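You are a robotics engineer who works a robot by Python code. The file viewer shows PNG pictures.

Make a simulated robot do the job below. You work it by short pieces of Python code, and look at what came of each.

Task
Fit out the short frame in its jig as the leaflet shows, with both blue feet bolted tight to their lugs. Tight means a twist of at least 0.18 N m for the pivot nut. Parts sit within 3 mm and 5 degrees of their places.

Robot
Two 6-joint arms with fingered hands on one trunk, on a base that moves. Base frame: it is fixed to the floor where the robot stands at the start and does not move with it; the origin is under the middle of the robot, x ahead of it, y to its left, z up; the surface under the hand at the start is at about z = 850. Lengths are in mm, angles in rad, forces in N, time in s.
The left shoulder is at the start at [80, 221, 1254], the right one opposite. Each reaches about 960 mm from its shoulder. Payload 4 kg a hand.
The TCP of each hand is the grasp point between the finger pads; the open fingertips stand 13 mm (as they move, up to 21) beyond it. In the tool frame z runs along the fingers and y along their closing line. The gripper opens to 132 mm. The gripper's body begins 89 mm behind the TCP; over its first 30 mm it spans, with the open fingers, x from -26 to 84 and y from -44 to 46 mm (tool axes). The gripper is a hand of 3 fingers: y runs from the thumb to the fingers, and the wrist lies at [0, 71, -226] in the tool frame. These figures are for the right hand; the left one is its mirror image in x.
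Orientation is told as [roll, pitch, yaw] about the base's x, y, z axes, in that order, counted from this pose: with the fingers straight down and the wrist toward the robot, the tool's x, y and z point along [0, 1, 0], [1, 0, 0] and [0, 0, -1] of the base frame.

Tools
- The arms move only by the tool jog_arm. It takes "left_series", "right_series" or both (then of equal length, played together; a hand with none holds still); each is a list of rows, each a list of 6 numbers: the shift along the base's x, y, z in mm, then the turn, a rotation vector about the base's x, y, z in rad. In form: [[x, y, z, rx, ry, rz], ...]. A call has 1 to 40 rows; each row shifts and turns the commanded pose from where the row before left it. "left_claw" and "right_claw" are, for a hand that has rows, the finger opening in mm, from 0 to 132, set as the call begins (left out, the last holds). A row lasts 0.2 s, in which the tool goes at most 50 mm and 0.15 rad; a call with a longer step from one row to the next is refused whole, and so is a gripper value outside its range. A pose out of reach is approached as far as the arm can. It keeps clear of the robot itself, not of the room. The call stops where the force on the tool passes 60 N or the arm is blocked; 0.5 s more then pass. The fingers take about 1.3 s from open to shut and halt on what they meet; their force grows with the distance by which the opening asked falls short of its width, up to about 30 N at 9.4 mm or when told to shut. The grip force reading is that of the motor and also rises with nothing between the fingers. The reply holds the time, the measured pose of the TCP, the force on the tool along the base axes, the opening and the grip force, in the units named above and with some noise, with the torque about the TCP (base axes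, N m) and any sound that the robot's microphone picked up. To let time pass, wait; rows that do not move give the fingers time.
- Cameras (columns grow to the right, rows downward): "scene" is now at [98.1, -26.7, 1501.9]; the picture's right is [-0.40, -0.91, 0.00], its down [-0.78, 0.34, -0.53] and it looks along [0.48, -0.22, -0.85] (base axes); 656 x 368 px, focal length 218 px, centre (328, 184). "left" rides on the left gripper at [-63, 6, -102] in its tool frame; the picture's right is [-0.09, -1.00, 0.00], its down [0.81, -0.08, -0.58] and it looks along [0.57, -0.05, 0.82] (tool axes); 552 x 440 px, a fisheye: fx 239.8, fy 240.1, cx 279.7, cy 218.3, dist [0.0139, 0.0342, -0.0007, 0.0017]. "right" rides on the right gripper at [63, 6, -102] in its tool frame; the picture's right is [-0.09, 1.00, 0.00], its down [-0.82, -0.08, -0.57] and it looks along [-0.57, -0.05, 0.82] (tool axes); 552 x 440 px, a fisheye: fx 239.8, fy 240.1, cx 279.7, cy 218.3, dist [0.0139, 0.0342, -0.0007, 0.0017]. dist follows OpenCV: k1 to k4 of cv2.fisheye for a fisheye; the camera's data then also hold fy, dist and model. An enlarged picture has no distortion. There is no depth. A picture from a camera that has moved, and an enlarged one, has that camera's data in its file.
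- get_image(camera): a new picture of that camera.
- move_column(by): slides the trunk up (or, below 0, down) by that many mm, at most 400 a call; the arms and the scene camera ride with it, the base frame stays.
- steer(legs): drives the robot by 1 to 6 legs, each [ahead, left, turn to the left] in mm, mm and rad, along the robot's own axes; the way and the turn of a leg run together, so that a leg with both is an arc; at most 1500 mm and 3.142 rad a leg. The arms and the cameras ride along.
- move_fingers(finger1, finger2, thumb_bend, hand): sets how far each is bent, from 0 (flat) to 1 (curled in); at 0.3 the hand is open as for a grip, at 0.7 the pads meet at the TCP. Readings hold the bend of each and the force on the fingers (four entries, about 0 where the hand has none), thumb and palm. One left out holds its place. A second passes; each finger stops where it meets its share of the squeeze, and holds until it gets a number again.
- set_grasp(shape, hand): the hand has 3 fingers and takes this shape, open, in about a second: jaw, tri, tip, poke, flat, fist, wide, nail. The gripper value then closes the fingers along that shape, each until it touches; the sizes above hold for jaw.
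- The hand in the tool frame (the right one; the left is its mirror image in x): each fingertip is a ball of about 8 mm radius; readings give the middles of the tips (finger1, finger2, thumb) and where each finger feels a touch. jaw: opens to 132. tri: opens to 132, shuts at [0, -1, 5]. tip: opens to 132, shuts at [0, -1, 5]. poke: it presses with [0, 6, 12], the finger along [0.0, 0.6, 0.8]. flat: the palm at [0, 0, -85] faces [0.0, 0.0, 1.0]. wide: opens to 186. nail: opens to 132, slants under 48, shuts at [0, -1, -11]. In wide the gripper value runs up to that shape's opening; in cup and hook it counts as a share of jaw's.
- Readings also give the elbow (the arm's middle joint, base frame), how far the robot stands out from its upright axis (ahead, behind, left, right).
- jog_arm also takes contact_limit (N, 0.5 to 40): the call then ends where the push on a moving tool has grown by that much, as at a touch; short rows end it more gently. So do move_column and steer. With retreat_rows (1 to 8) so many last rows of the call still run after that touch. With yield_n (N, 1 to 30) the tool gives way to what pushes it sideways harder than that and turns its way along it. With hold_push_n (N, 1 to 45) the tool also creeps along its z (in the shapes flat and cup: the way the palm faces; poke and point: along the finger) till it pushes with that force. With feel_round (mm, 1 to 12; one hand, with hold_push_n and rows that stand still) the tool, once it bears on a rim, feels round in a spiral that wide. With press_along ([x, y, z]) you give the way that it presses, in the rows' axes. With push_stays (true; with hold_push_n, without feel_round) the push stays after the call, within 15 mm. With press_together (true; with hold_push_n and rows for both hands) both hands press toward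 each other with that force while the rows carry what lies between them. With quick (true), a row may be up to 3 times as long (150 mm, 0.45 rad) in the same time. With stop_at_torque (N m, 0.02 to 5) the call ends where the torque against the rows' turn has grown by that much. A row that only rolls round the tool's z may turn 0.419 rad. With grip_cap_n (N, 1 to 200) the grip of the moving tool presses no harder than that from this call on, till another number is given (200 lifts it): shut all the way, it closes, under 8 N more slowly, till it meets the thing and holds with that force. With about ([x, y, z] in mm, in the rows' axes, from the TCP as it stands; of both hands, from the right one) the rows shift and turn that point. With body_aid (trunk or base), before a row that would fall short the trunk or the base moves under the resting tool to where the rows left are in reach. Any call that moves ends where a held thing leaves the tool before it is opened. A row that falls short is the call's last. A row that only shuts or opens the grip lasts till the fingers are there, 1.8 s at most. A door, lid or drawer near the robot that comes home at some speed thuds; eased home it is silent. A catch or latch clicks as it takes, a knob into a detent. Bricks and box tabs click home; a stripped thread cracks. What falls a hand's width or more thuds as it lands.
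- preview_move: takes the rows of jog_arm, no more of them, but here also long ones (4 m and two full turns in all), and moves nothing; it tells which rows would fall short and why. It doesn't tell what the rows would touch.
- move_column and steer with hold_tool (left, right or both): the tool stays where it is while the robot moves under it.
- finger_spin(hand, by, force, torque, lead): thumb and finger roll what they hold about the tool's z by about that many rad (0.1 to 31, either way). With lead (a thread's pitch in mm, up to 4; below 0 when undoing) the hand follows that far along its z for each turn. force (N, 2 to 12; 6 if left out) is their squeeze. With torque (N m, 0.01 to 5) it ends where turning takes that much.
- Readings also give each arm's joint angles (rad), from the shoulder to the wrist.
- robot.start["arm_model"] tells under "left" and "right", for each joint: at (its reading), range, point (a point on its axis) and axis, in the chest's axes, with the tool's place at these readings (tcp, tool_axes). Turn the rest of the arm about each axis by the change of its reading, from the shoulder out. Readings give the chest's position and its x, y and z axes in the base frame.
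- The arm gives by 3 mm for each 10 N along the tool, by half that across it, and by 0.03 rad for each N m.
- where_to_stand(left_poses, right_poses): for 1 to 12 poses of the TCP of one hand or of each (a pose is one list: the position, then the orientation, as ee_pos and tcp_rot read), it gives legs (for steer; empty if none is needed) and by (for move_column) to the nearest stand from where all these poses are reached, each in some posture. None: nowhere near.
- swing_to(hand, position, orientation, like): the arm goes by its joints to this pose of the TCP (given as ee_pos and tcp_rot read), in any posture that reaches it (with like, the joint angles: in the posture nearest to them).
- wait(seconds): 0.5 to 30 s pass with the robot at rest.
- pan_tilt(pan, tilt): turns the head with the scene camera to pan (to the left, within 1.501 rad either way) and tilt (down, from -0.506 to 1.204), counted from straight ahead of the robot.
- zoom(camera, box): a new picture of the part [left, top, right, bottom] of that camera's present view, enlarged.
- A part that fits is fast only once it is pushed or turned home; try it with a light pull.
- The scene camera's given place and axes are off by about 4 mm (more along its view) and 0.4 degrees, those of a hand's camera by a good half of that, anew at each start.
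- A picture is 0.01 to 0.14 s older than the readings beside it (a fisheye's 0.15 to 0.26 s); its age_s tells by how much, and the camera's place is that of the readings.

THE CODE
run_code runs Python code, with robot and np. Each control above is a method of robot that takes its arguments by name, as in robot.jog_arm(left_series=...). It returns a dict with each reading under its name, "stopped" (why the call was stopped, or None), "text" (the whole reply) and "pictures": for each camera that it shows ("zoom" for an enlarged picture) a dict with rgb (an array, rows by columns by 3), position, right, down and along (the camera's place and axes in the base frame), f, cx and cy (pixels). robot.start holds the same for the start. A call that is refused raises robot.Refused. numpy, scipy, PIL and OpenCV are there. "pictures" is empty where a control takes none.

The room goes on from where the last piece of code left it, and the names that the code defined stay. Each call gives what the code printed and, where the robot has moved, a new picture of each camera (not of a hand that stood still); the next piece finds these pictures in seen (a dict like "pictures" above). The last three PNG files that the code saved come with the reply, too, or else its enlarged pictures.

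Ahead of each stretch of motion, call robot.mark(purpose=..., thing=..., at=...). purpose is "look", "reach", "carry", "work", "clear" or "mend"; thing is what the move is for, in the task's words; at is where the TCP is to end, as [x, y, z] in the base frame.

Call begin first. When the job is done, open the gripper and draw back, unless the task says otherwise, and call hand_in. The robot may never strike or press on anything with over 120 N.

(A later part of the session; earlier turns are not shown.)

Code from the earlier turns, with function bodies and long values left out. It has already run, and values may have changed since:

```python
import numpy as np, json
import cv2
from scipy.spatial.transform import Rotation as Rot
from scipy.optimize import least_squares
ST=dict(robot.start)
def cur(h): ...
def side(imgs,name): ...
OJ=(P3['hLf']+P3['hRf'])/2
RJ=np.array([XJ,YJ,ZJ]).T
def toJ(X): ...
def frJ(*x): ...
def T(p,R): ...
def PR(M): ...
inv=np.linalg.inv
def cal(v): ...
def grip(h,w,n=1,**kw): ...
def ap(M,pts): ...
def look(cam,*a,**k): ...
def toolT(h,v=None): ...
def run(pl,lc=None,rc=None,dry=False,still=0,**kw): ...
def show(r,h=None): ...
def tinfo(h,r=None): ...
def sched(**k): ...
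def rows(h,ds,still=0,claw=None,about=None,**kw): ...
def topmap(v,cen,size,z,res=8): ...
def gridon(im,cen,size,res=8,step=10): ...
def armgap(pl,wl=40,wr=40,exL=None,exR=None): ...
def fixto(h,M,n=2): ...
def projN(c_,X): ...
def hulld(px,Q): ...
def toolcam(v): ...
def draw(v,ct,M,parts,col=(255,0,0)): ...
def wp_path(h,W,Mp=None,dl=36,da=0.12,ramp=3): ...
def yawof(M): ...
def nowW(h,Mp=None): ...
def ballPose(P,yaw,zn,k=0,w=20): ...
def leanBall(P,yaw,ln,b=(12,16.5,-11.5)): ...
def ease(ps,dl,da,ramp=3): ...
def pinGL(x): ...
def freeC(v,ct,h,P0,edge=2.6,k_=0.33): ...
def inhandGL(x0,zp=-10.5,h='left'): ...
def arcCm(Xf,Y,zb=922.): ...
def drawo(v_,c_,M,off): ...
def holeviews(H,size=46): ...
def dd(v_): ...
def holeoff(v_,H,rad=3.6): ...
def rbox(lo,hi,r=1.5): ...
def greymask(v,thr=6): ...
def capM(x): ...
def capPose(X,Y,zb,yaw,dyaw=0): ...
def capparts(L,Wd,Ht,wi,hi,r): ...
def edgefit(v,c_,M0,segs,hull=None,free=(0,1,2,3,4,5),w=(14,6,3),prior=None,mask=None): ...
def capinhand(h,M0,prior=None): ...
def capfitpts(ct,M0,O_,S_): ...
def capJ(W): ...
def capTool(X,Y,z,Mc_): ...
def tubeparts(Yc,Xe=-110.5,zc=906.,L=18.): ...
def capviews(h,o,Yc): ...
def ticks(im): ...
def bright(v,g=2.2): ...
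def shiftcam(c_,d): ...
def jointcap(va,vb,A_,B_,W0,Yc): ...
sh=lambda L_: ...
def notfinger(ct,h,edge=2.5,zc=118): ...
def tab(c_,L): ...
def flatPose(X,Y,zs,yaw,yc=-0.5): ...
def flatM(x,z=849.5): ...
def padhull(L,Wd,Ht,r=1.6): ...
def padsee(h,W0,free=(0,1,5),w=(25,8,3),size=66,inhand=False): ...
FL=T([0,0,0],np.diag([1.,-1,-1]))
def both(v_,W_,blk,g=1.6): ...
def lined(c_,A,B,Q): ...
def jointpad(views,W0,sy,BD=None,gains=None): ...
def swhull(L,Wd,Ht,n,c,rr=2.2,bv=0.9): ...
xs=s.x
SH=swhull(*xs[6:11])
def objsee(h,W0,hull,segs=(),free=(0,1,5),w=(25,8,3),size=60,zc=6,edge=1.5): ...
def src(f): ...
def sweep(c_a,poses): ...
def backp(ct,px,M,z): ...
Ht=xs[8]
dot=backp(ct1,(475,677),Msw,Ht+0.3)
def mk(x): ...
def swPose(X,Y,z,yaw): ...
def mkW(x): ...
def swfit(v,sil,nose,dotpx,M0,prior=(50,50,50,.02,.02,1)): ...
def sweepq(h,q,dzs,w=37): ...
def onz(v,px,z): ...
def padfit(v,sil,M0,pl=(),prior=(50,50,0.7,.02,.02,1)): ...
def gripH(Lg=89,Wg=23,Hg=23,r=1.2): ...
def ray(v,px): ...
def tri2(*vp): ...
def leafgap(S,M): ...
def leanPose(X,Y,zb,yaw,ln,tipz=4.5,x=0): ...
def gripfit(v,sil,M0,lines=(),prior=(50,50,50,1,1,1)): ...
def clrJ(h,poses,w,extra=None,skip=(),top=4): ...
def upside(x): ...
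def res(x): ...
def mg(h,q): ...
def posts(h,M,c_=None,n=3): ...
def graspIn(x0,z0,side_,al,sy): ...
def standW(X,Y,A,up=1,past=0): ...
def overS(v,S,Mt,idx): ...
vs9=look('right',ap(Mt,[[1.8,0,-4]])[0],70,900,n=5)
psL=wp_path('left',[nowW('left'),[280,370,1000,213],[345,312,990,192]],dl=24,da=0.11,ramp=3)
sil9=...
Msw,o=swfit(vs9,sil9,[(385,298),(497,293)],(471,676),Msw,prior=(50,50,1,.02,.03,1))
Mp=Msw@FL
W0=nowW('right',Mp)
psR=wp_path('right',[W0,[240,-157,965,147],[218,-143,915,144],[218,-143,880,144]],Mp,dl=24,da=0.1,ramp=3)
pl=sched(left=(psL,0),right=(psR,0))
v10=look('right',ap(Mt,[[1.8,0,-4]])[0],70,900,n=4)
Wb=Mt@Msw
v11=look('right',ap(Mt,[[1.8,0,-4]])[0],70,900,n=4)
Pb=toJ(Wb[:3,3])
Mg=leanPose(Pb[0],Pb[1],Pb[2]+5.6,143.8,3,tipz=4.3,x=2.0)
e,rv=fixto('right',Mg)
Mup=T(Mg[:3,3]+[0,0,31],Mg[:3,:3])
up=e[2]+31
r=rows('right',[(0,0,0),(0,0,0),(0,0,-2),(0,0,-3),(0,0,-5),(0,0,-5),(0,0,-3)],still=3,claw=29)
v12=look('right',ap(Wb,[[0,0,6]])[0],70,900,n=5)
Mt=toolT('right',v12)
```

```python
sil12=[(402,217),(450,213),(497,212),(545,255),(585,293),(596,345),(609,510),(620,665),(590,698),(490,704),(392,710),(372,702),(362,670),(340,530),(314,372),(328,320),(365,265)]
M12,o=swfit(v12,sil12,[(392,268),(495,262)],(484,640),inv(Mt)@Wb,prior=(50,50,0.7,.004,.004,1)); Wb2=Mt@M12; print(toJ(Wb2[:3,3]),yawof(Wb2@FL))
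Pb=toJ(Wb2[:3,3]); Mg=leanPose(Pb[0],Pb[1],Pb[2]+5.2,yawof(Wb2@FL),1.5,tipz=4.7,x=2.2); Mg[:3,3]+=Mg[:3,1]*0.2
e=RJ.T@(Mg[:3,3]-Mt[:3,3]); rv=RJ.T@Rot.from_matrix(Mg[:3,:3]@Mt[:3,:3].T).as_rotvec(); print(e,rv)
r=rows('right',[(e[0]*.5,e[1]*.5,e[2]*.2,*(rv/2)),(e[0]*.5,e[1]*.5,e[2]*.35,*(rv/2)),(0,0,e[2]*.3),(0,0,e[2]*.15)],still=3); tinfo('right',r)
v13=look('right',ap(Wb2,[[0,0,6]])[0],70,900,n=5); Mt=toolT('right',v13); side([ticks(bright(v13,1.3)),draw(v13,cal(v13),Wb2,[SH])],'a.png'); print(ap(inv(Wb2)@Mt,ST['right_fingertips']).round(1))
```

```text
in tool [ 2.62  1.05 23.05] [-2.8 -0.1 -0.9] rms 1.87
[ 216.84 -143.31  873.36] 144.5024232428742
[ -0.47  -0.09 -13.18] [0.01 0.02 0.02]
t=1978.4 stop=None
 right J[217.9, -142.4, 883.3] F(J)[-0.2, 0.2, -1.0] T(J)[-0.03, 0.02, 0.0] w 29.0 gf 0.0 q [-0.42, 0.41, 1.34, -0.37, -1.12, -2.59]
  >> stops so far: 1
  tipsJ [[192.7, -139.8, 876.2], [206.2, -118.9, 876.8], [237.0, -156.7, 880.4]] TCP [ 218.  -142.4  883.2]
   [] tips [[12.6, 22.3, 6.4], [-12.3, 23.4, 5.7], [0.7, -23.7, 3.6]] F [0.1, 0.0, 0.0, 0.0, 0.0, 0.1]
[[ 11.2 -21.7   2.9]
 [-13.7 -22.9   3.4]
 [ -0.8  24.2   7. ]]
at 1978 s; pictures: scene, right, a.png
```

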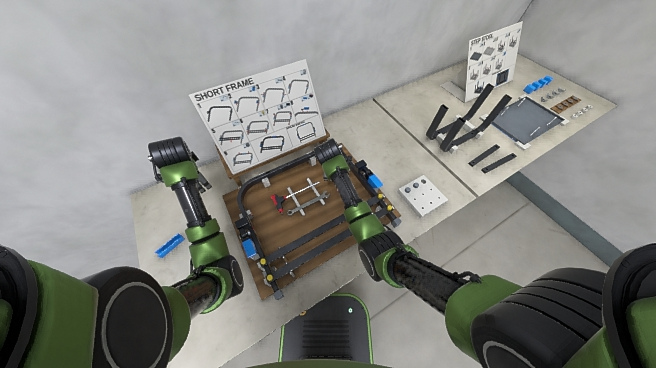

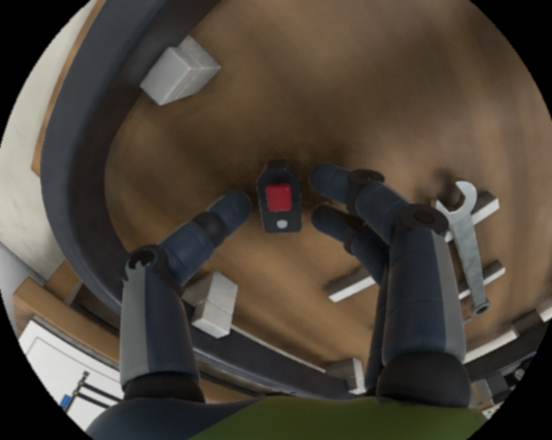

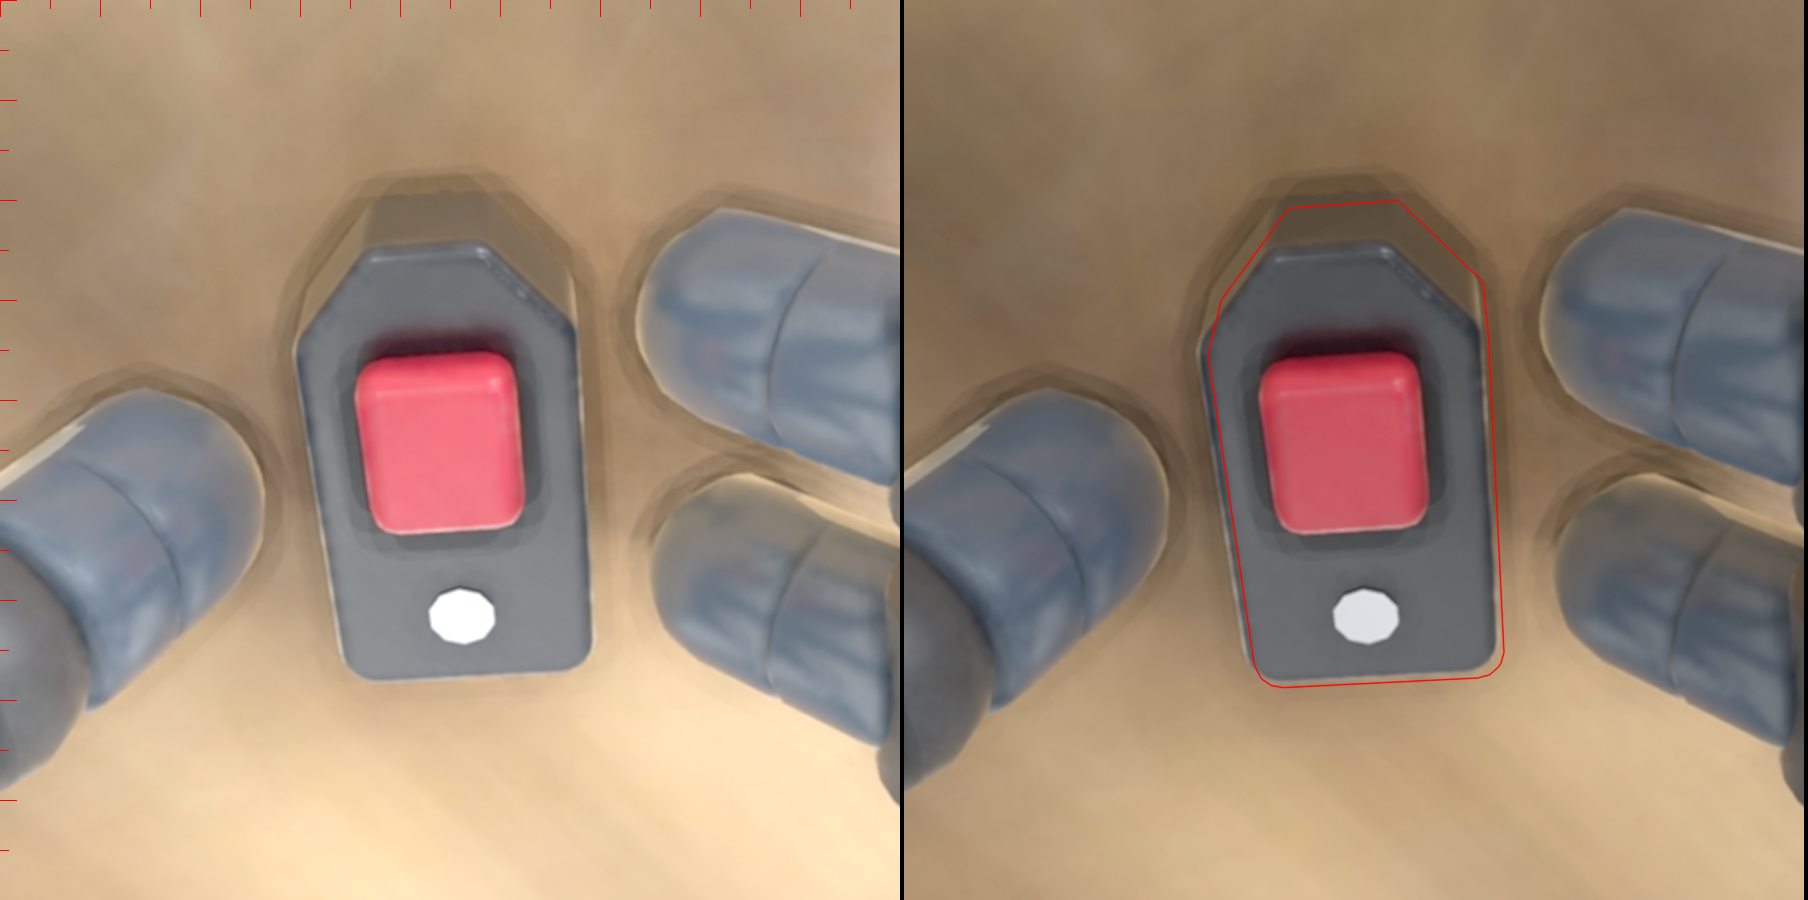

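```python
r=grip('right',0,1,grip_cap_n=5); r=grip('right',0,2,grip_cap_n=11); tinfo('right',r)
v14=look('right',ap(Wb2,[[0,0,6]])[0],70,900,n=4); Mt=toolT('right',v14); M14=inv(Mt)@Wb2; print(ap(inv(M14),ST['right_touch']).round(1))
robot.mark(purpose="carry", thing="switch", at=frJ([322.8,85,932]).round(1).tolist())
r=rows('right',[(0,0,3),(0,0,5),(0,0,4)],still=3); tinfo('right',r)
Mt=toolT('right'); v15=look('right',ap(Mt@M14,[[0,0,6]])[0],70,900,n=5); side([ticks(bright(v14,1.3)),ticks(bright(v15,1.3))],'a.png')
```

```text
t=1979.7 stop=None
 right J[218.0, -142.5, 883.2] F(J)[-0.8, -0.3, 0.7] T(J)[-0.02, 0.05, 0.03] w 14.4 gf 5.6 q [-0.42, 0.41, 1.34, -0.37, -1.12, -2.59]
  >> stops so far: 1
  tips [[12.2, 15.8, 6.1], [-11.5, 16.6, 5.7], [-0.2, -17.6, 4.4]] forces [2.9, 2.9, 0.1, 0.0, 5.9, 0.0]
t=1980.3 stop=None
 right J[217.9, -142.4, 883.3] F(J)[0.1, -0.4, 0.6] T(J)[-0.04, 0.0, 0.04] w 14.9 gf 10.7 q [-0.42, 0.41, 1.34, -0.37, -1.12, -2.59]
  >> stops so far: 1
  tips [[12.2, 15.8, 6.1], [-11.8, 14.8, 4.6], [0.3, -16.8, 4.3]] forces [6.0, 5.9, 0.0, 0.0, 11.9, 0.1]
  tipsJ [[198.2, -143.3, 876.7], [212.9, -124.3, 878.2], [231.6, -152.4, 879.4]] TCP [ 218.  -142.4  883.2]
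   ['right_touch: [[11.4, 9.4, 5.7], [-11.3, 10.2, 5.1], [0.4, -11.4, 3.6]]'] tips [[12.2, 15.8, 6.1], [-11.8, 14.8, 4.6], [0.3, -16.8, 4.3]] F [6.0, 5.9, 0.0, 0.0, 11.9, 0.1]
[[ 10.   -8.8   3.9]
 [-12.7  -9.7   4.4]
 [ -1.1  11.9   6.6]]
t=1981.6 stop=None
 right J[217.2, -142.5, 895.1] F(J)[0.2, -0.5, -0.6] T(J)[0.03, 0.05, -0.05] w 14.9 gf 11.0 q [-0.42, 0.41, 1.38, -0.36, -1.15, -2.6]
  >> stops so far: 1
  tipsJ [[197.9, -143.4, 888.6], [212.6, -124.3, 890.2], [231.4, -152.5, 891.4]] TCP [ 217.7 -142.4  895.2]
   ['right_touch: [[11.0, 9.5, 4.8], [-11.5, 9.9, 5.9], [0.5, -10.8, 4.5]]'] tips [[12.2, 15.8, 6.1], [-11.8, 14.8, 4.6], [0.3, -16.8, 4.3]] F [5.9, 5.9, 0.0, 0.0, 11.8, 0.0]
at 1982 s; pictures: scene, right, a.png
```

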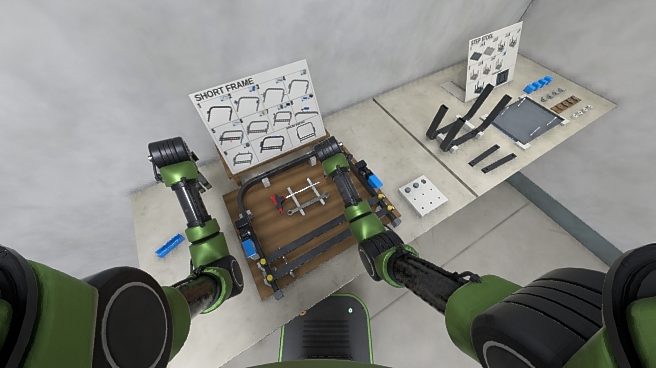

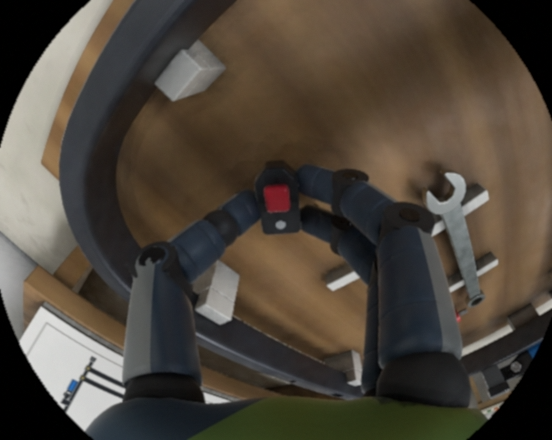

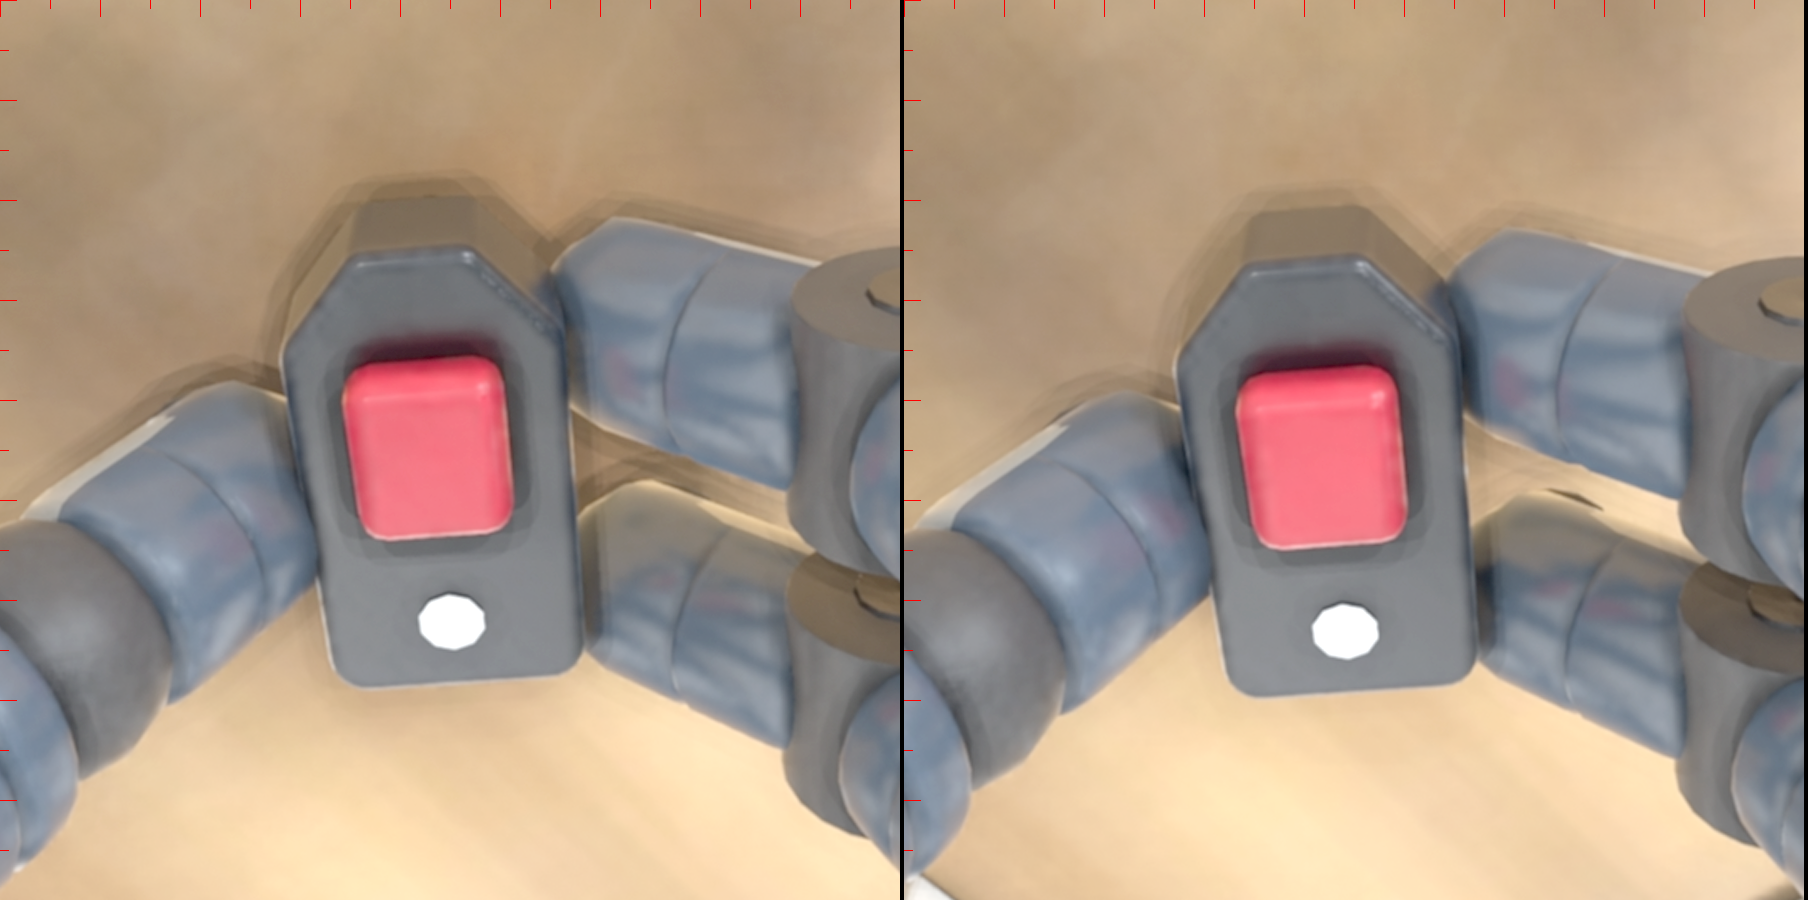

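```python
print(ST['time_s'], toJ(cur('right')[0]).round(1), ST['right_finger forces'])
sil15=sh([(1255,212),(1305,208),(1360,205),(1400,240),(1440,280),(1466,440),(1473,570),(1477,655),(1445,685),(1350,692),(1255,697),(1235,690),(1222,660),(1212,590),(1177,375),(1190,315),(1225,255)])
Msw,o=swfit(v15,sil15,sh([(1250,267),(1358,261)]),(1345-904,631),T(M14[:3,3]+[0.5,-1.2,0],M14[:3,:3]),prior=(50,50,0.7,.01,.01,1))
vh=look('left',frJ([323,85,922]),70,900,n=6); side([o,ticks(bright(vh,1.5))],'a.png')
vh1=look('scene',frJ([323,85,922]),140,900,n=6)
side([gridon(topmap(vh,(323,85),60,922,15),(323,85),60,15,5),gridon(topmap(vh1,(323,85),60,922,15),(323,85),60,15,5)],'b.png')
```

```text
1981.6 [ 217.2 -142.5  895.1] [5.9, 5.9, 0.0, 0.0, 11.8, 0.0]
 in tool [ 2.12 -0.86  9.28] [-1.4 -0.9 -0.2] rms 1.56
at 1982 s; pictures: a.png, b.png
```

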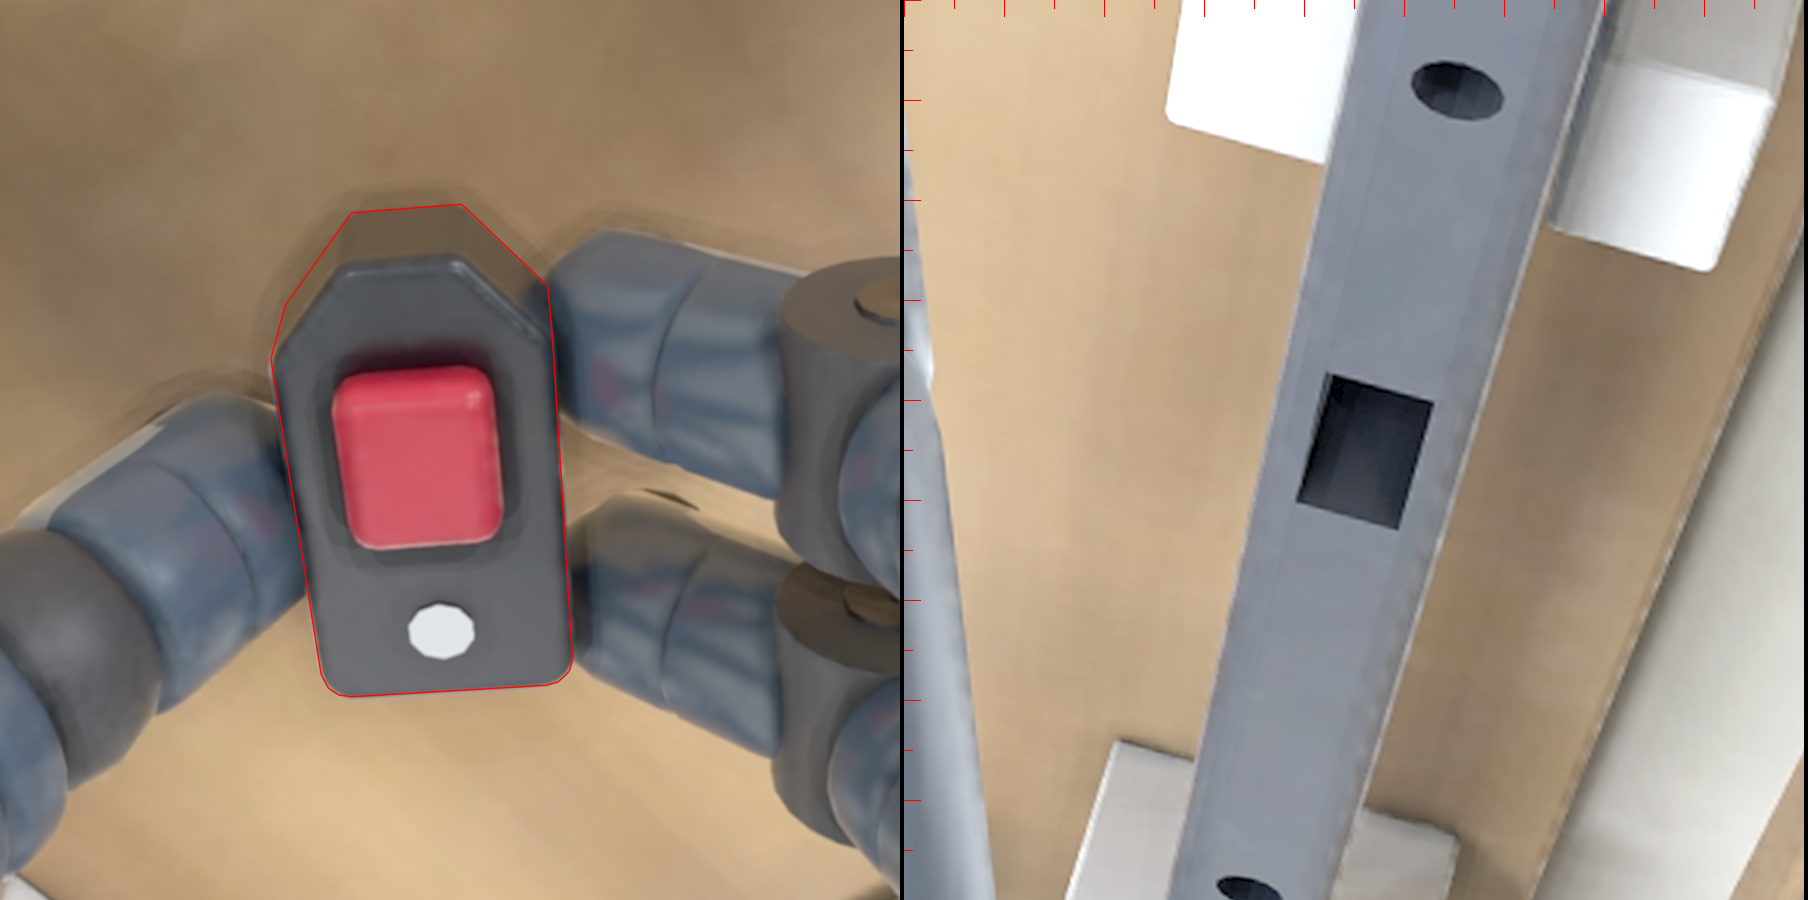

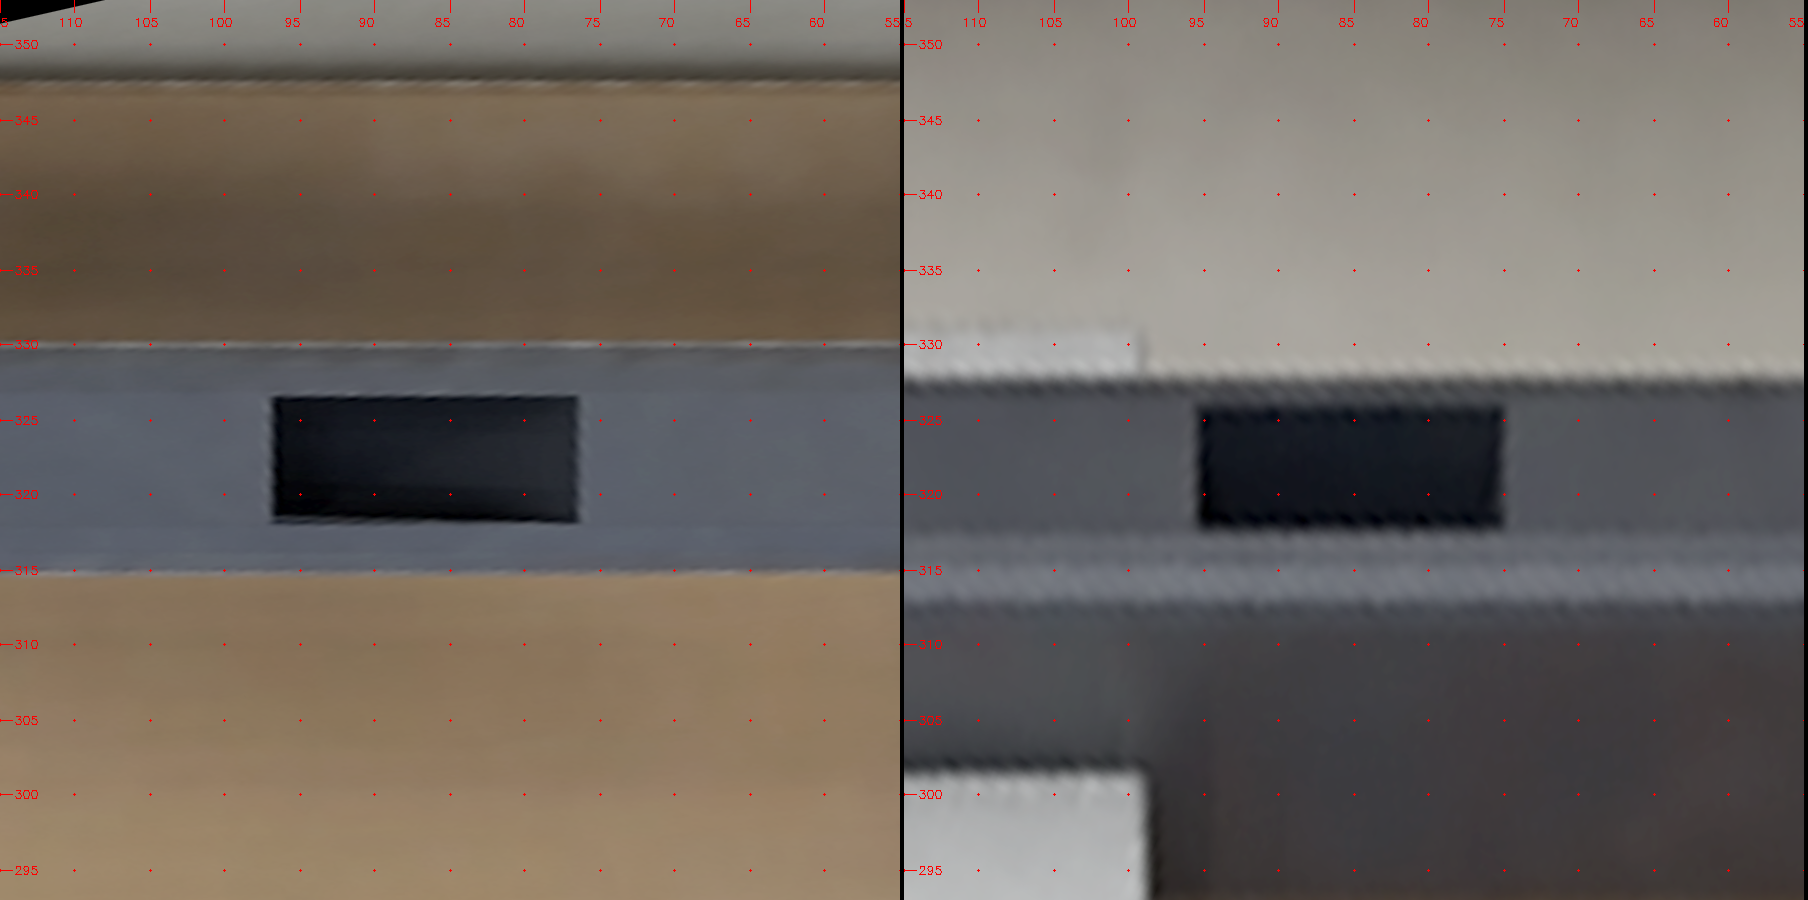

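```python
Mp=Msw@FL; W0=nowW('right',Mp); print(W0)
psR=wp_path('right',[W0,[W0[0]+6,W0[1]+6,925,146],[268,-35,968,161],[316,72,966,177],[322.2,84.6,952,180],[322.2,84.6,939.5,180]],Mp,dl=28,da=0.1,ramp=3)
swS=np.array([np.r_[ap(Msw,[[x,0,z]])[0],r_] for x,z,r_ in((-9,5,11),(9,5,11),(-5,-7,5),(5,-7,5))])
pl=sched(right=(psR,0)); print(len(psR),min(armgap(dict(right=psR,left=[cur('left')]*len(psR))))); clrJ('right',psR[1:],15,swS)
if run(pl,dry=True):
    robot.mark(purpose="carry", thing="switch", at=psR[-1][0].round(1).tolist())
    r=run(pl,still=3); tinfo('right',r)
    va=look('right',frJ([322.4,78,935]),70,900,n=6); vb=look('left',frJ([330,90,938]),80,900,n=6); Mt=toolT('right',va); Wsw=Mt@Msw; print(toJ(Wsw[:3,3]))
    side([ticks(bright(va,1.5)),ticks(bright(vb,1.3))],'a.png')
```

```text
[ 217.43 -144.83  885.95  144.8 ]
16 96
 clear right [('topbar', (4.0, 14, 55)), ('board', (18.4, 0, 56)), ('table', (29.4, 0, 56)), ('key', (31.4, 0, 16))] leaflet (15.6, 31)
 right: 15 rows, ik err 0.0000, margins [1.13 0.88 0.91 2.5  0.73 0.1 ], end q [-0.73  0.76  0.    0.94 -0.18 -1.   -2.9 ], elbow zmin 1085
every row is in reach
 right: 15 rows, ik err 0.0000, margins [1.13 0.88 0.91 2.5  0.73 0.1 ], end q [-0.73  0.76  0.    0.94 -0.18 -1.   -2.9 ], elbow zmin 1085
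t=1985.3 stop=None
 right J[320.7, 89.4, 947.2] F(J)[0.3, -0.1, -1.0] T(J)[0.05, -0.0, -0.01] w 14.9 gf 11.1 q [-0.74, 0.75, 0.96, -0.18, -1.0, -2.9]
  >> stops so far: 1
  right J [320.7  89.4 947.2]  miss(J) [ 0.1  2.5 -1.4] rot miss [ 1. -3.  1.]
  tipsJ [[305.9, 76.6, 941.2], [306.9, 100.6, 942.3], [338.4, 88.4, 943.7]] TCP [321.5  88.8 947.5]
   ['right_touch: [[9.5, 9.0, 5.8], [-11.9, 8.7, 6.4], [0.6, -10.6, 3.9]]'] tips [[12.2, 15.8, 6.1], [-11.8, 14.8, 4.6], [0.3, -16.8, 4.3]] F [5.7, 5.8, 0.0, 0.0, 11.6, 0.0]
[322.62  86.53 938.3 ]
at 1985 s; pictures: scene, right, a.png
```

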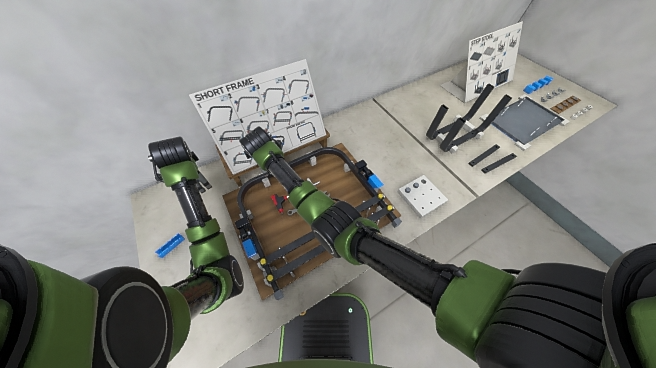

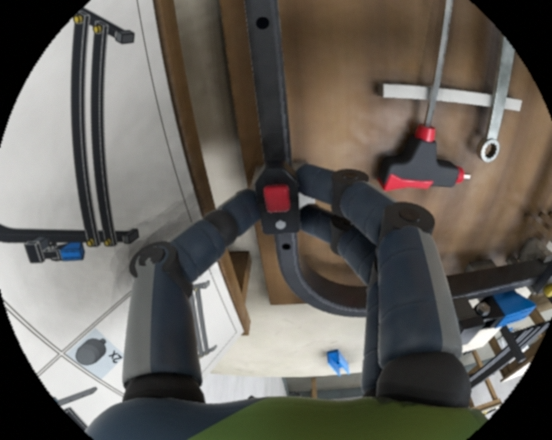

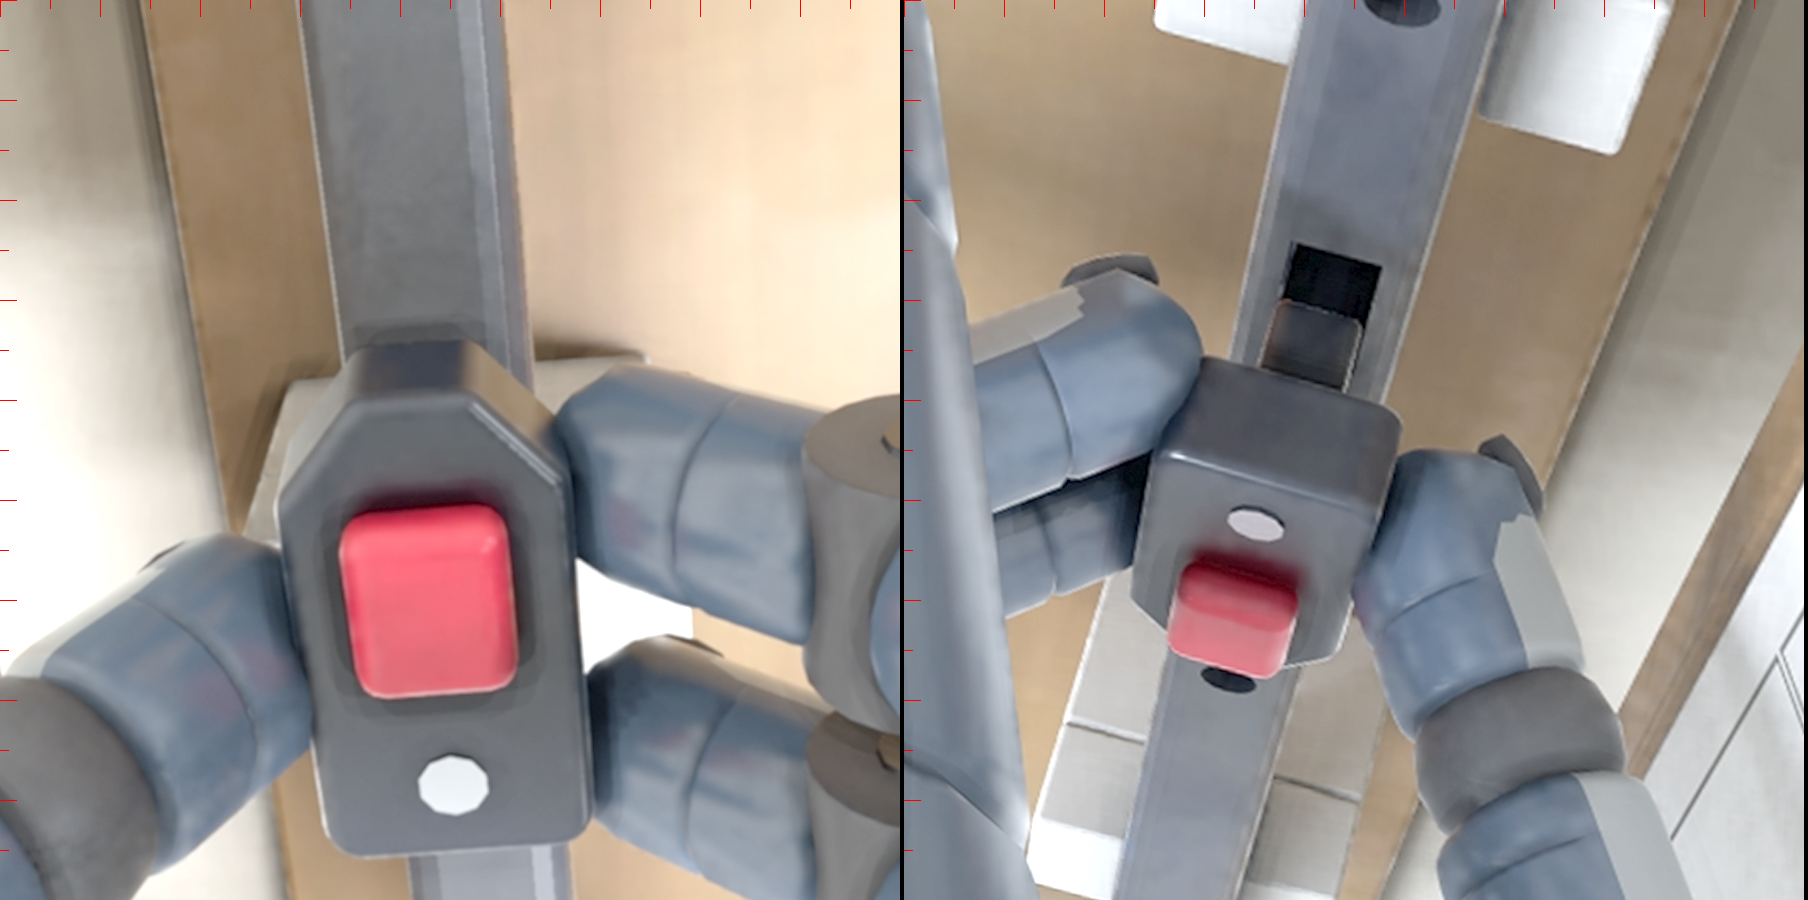

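```python
def blob(cam,P,size=24,n=4):
    v=look(cam,frJ(P),size,500,n=n); g=cv2.GaussianBlur(v['rgb'].astype(np.float32).mean(2),(0,0),2); c0_=g[200:300,200:300].min(); th_=(c0_+np.median(g[150:350,150:350][g[150:350,150:350]>c0_+12]))/2
    nn,lab,st,cen=cv2.connectedComponentsWithStats((g<th_).astype(np.uint8)); k=1+np.argmin(np.linalg.norm(cen[1:]-250,axis=1)+1000*(st[1:,4]<300)); c=max(cv2.findContours((lab==k).astype(np.uint8),0,1)[0],key=len)[:,0]
    el=cv2.fitEllipse(c.astype(np.float32)); im=bright(v,1.6).copy(); cv2.ellipse(im,el,(255,0,0),1); return v,np.array(el[0])+0.5,im
bl={k:blob(c,P) for k,c,P in(('rC','right',[322.4,0,922]),('rL','right',[322.4,135,922]),('lL','left',[322.4,135,922]))}
for k,(v,p,im) in bl.items(): print(k,onz(v,p,922))
print('left view hole',[onz(vh,(x-904,y),922) for x,y in((1328,372),(1435,402),(1398,530),(1296,501),(1457,91),(1249,891))])
side([b[2] for b in bl.values()],'a.png')
```

```text
rC [322.9   1.5 922. ]
rL [322.8 136.9 922. ]
lL [322.3 136.9 922. ]
left view hole [array([318.2,  96.9, 922. ]), array([326.6,  96.9, 922. ]), array([326.6,  76.6, 922. ]), array([318.1,  76.6, 922. ]), array([322.2, 136.5, 922. ]), array([322.4,   2.4, 922. ])]
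at 1985 s; pictures: a.png
```

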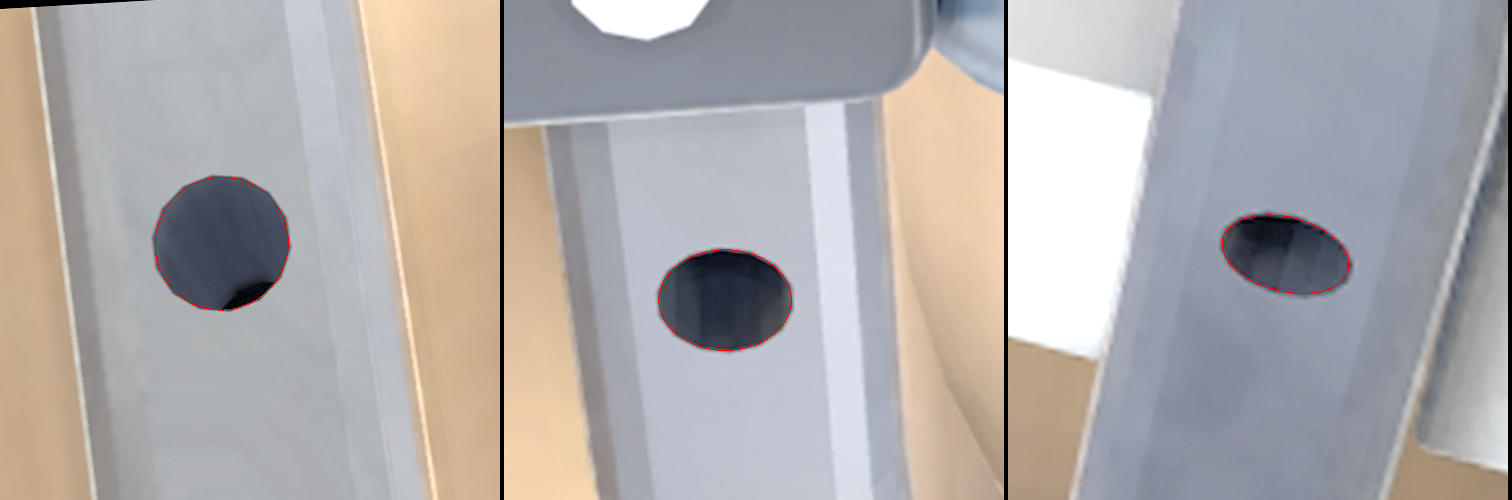

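```python
def relook(v,P,size,out=900):
    return look(v['cam'],frJ(P),size,out,n=6)
def sameCam(v,ref):
    """view v (a later zoom of the standing camera) with the pose noise of ref"""
    q=dict(v); dR=np.array(ref['B'])@np.array(v['B']).T; q['position']=np.array(ref['position']); q['B']=np.array(ref['B'])
    for k in('right','down','along'): q[k]=dR@np.array(v[k])
    return q
print(np.round(va['B'],4),np.round(bl['rC'][0]['B'],4),np.array(va['position'])-bl['rC'][0]['position'])
for k in('rC','rL'): print(k,onz(sameCam(bl[k][0],va),bl[k][1],922))
print('lL',onz(sameCam(bl['lL'][0],vb),bl['lL'][1],922),[onz(sameCam(vh,vb),(x-904,y),922) for x,y in((1328,372),(1435,402),(1398,530),(1296,501),(1457,91),(1249,891))],[onz(vb,(x-904,y),922) for x,y in((1295,242),(1383,266))])
vb2=look('left',frJ([322.4,94,928]),30,900,n=8); side([ticks(bright(vb2,1.8))],'a.png')
```

```text
[[-0.97  0.18  0.16]
 [ 0.24  0.81  0.54]
 [-0.03  0.56 -0.83]] [[-0.97  0.18  0.16]
 [ 0.24  0.81  0.54]
 [-0.03  0.56 -0.83]] [0. 0. 0.]
rC [322.9   1.5 922. ]
rL [322.8 136.9 922. ]
lL [322.3 136.9 922. ] [array([318.2,  97.1, 922. ]), array([326.6,  97.1, 922. ]), array([326.5,  76.7, 922. ]), array([318.1,  76.8, 922. ]), array([322.2, 136.7, 922. ]), array([322.4,   2.5, 922. ])] [array([318.6,  97.1, 922. ]), array([326.8,  97.2, 922. ])]
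at 1985 s; pictures: a.png
```

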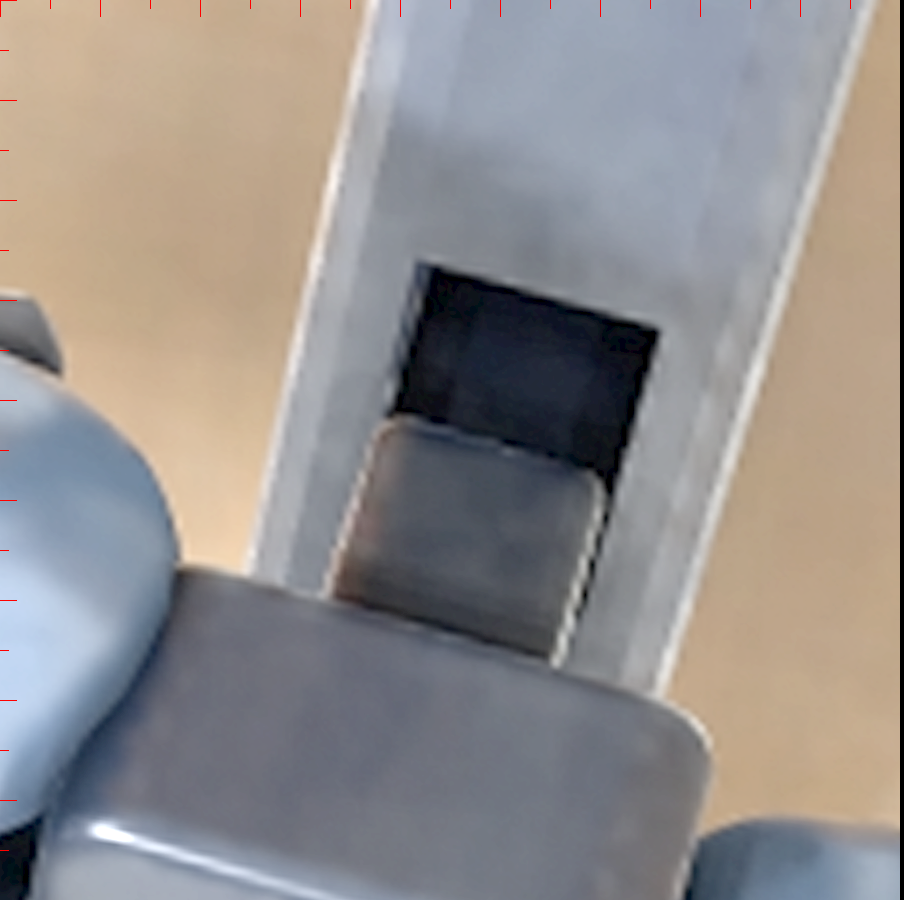

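```python
XB=322.4
def barsec(y): return [[XB+sx*x,y,z] for sx in(-1,1) for x,z in((4.6,922),(6.6,921.2),(7.7,919.8),(8,918.3),(8,894),(7,891))]
BARH=np.array(barsec(-60)+barsec(170))@RJ.T+OJ
def footH(xf,hf,wf): return rbox([xf,-wf/2,-hf],[xf+20,wf/2,3],0.7)
def jointsw(views,W0,FT=None):
    """views: list per camera of [(v,dict)]"""
    n=len(views)
    def parts(x):
        ft=x[6+6*n:] if FT is None else FT
        return T(W0[:3,3]+RJ@x[:3],Rot.from_rotvec(RJ@x[3:6]).as_matrix()@W0[:3,:3]),footH(*ft)
    def camk(v,x,k):
        c2=shiftcam(cal(v),x[6+6*k:9+6*k]); Rm=Rot.from_rotvec(RJ@x[9+6*k:12+6*k]).as_matrix()
        for a in('right','down','along'): c2[a]=Rm@c2[a]
        return c2
    def res(x):
        M,FH=parts(x); o=[]
        for k,vs in enumerate(views):
            o+=[x[6+6*k:9+6*k]/2.0,x[9+6*k:12+6*k]/0.005]
            for v,D in vs:
                c2=camk(v,x,k); w=D.get('w',1)
                if 'sil' in D: o.append(w*hulld(projN(c2,ap(M,SH)),np.array(D['sil'],float)))
                if 'foot' in D: o.append(w*hulld(projN(c2,ap(M,FH)),np.array(D['foot'],float)))
                if 'bar' in D: o.append(0.6*w*hulld(projN(c2,BARH),np.array(D['bar'],float)))
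                if 'dot' in D: o.append(w*(projN(c2,ap(M,[dot]))[0]-D['dot']))
                for A,B,Q in D.get('pl',[]): o.append(0.6*w*lined(c2,*ap(M,[A,B]),Q))
                for P,Q in D.get('pt',[]): o.append(w*(projN(c2,[frJ(P)])[0]-Q))
        if FT is None: o.append((x[6+6*n:]-[-10.4,12,8])/[0.6,0.6,0.3])
        return np.concatenate(o)
    s=least_squares(res,[0]*(6+6*n)+([-10.4,12,8] if FT is None else []),loss='soft_l1',f_scale=1.5,x_scale=[1,1,1,.03,.03,.03]+[1,1,1,.01,.01,.01]*n+([1]*3 if FT is None else [])); M,FH=parts(s.x)
    ft=s.x[6+6*n:] if FT is None else FT; rv=Rot.from_matrix(RJ.T@M[:3,:3]@(RJ.T@swPose(0,0,0,180)[:3,:3]).T).as_rotvec()
    print('  flange-hole',(toJ(M[:3,3])-[XB,85,922]).round(2),'foot end-hole',(toJ(ap(M,[[ft[0]+10,0,-ft[1]]])[0])-[XB,85,922]).round(2),'turn',np.degrees(rv).round(1),'foot',np.round(ft,2),'rms',np.sqrt(np.mean(s.fun**2)).round(2)); print('  cams',s.x[6:6+6*n].reshape(n,6)[:,:3].round(1).tolist())
    ims=[]
    for k,vs in enumerate(views):
        v=vs[0][0]; c2=camk(v,s.x,k); im=bright(v,1.4).copy(); hole=np.array([frJ([XB+a*4.22,85+b*10.2,922]) for a in(-1,1) for b in(-1,1)])
        for P_,col in((ap(M,SH),(255,0,0)),(ap(M,FH),(255,200,0)),(BARH,(0,200,0)),(hole,(0,200,0))): cv2.polylines(im,[np.round((cv2.convexHull(projN(c2,P_).astype(np.float32))[:,0]-0.5)*8).astype(np.int32)],True,col,1,cv2.LINE_AA,3)
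        ims.append(im)
    side(ims,'a.png'); return M,rv,np.array(ft)
Ls=xs[6]; noseL=([Ls/2-.3,-3,Ht-0.3],[Ls/2-.3,3,Ht-0.3]); rearL=([-Ls/2+.3,-6,Ht-0.3],[-Ls/2+.3,6,Ht-0.3])
A1=dict(sil=[(372,345),(420,343),(465,342),(510,380),(550,418),(577,580),(584,690),(593,800),(565,843),(460,851),(360,857),(338,850),(325,820),(315,740),(280,510),(292,450),(330,395)],dot=(453,785),pl=[(*noseL,[(362,403),(465,398)])],bar=[(297,10),(319,180),(342,350),(409,880),(506,10),(519,180),(534,350),(574,880)])
B1=dict(sil=sh([(1212,357),(1300,381),(1385,404),(1401,425),(1392,480),(1352,610),(1338,652),(1295,666),(1165,635),(1132,598),(1140,530),(1155,455)]),dot=(1256-904,523),pl=[(*rearL,sh([(1175,457),(1360,508)]))],bar=sh([(1299,10),(1262,190),(1231,350),(1165,670),(1122,880),(1506,10),(1441,210),(1393,390),(1296,680),(1241,880)]),pt=[([XB,0,922],(1229-904,678))])
B2=dict(w=0.45,foot=[(405,417),(490,441),(585,470),(376,445),(352,520),(330,590),(605,505),(583,585),(560,655)],pt=[([XB-4.22,95.2,922],(420,261)),([XB+4.22,95.2,922],(663,329))],sil=[(200,567),(400,624),(600,678),(708,745)])
viewsS=[[(va,A1),(bl['rC'][0],dict(w=0.6,pt=[([XB,0,922],bl['rC'][1])])),(bl['rL'][0],dict(w=0.6,pt=[([XB,135,922],bl['rL'][1])]))],[(vb,B1),(vb2,B2),(bl['lL'][0],dict(w=0.6,pt=[([XB,135,922],bl['lL'][1])]))]]
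Wf,rvS,FT=jointsw(viewsS,Wsw)
```

```text
flange-hole [-0.28 -1.28 17.38] foot end-hole [-0.13 -0.83  5.01] turn [ 0.1 -0.7 -0.2] foot [-10.43  12.37   7.9 ] rms 2.96
  cams [[-0.6, -3.1, 0.6], [0.3, -1.8, 0.9]]
at 1985 s; pictures: a.png
```

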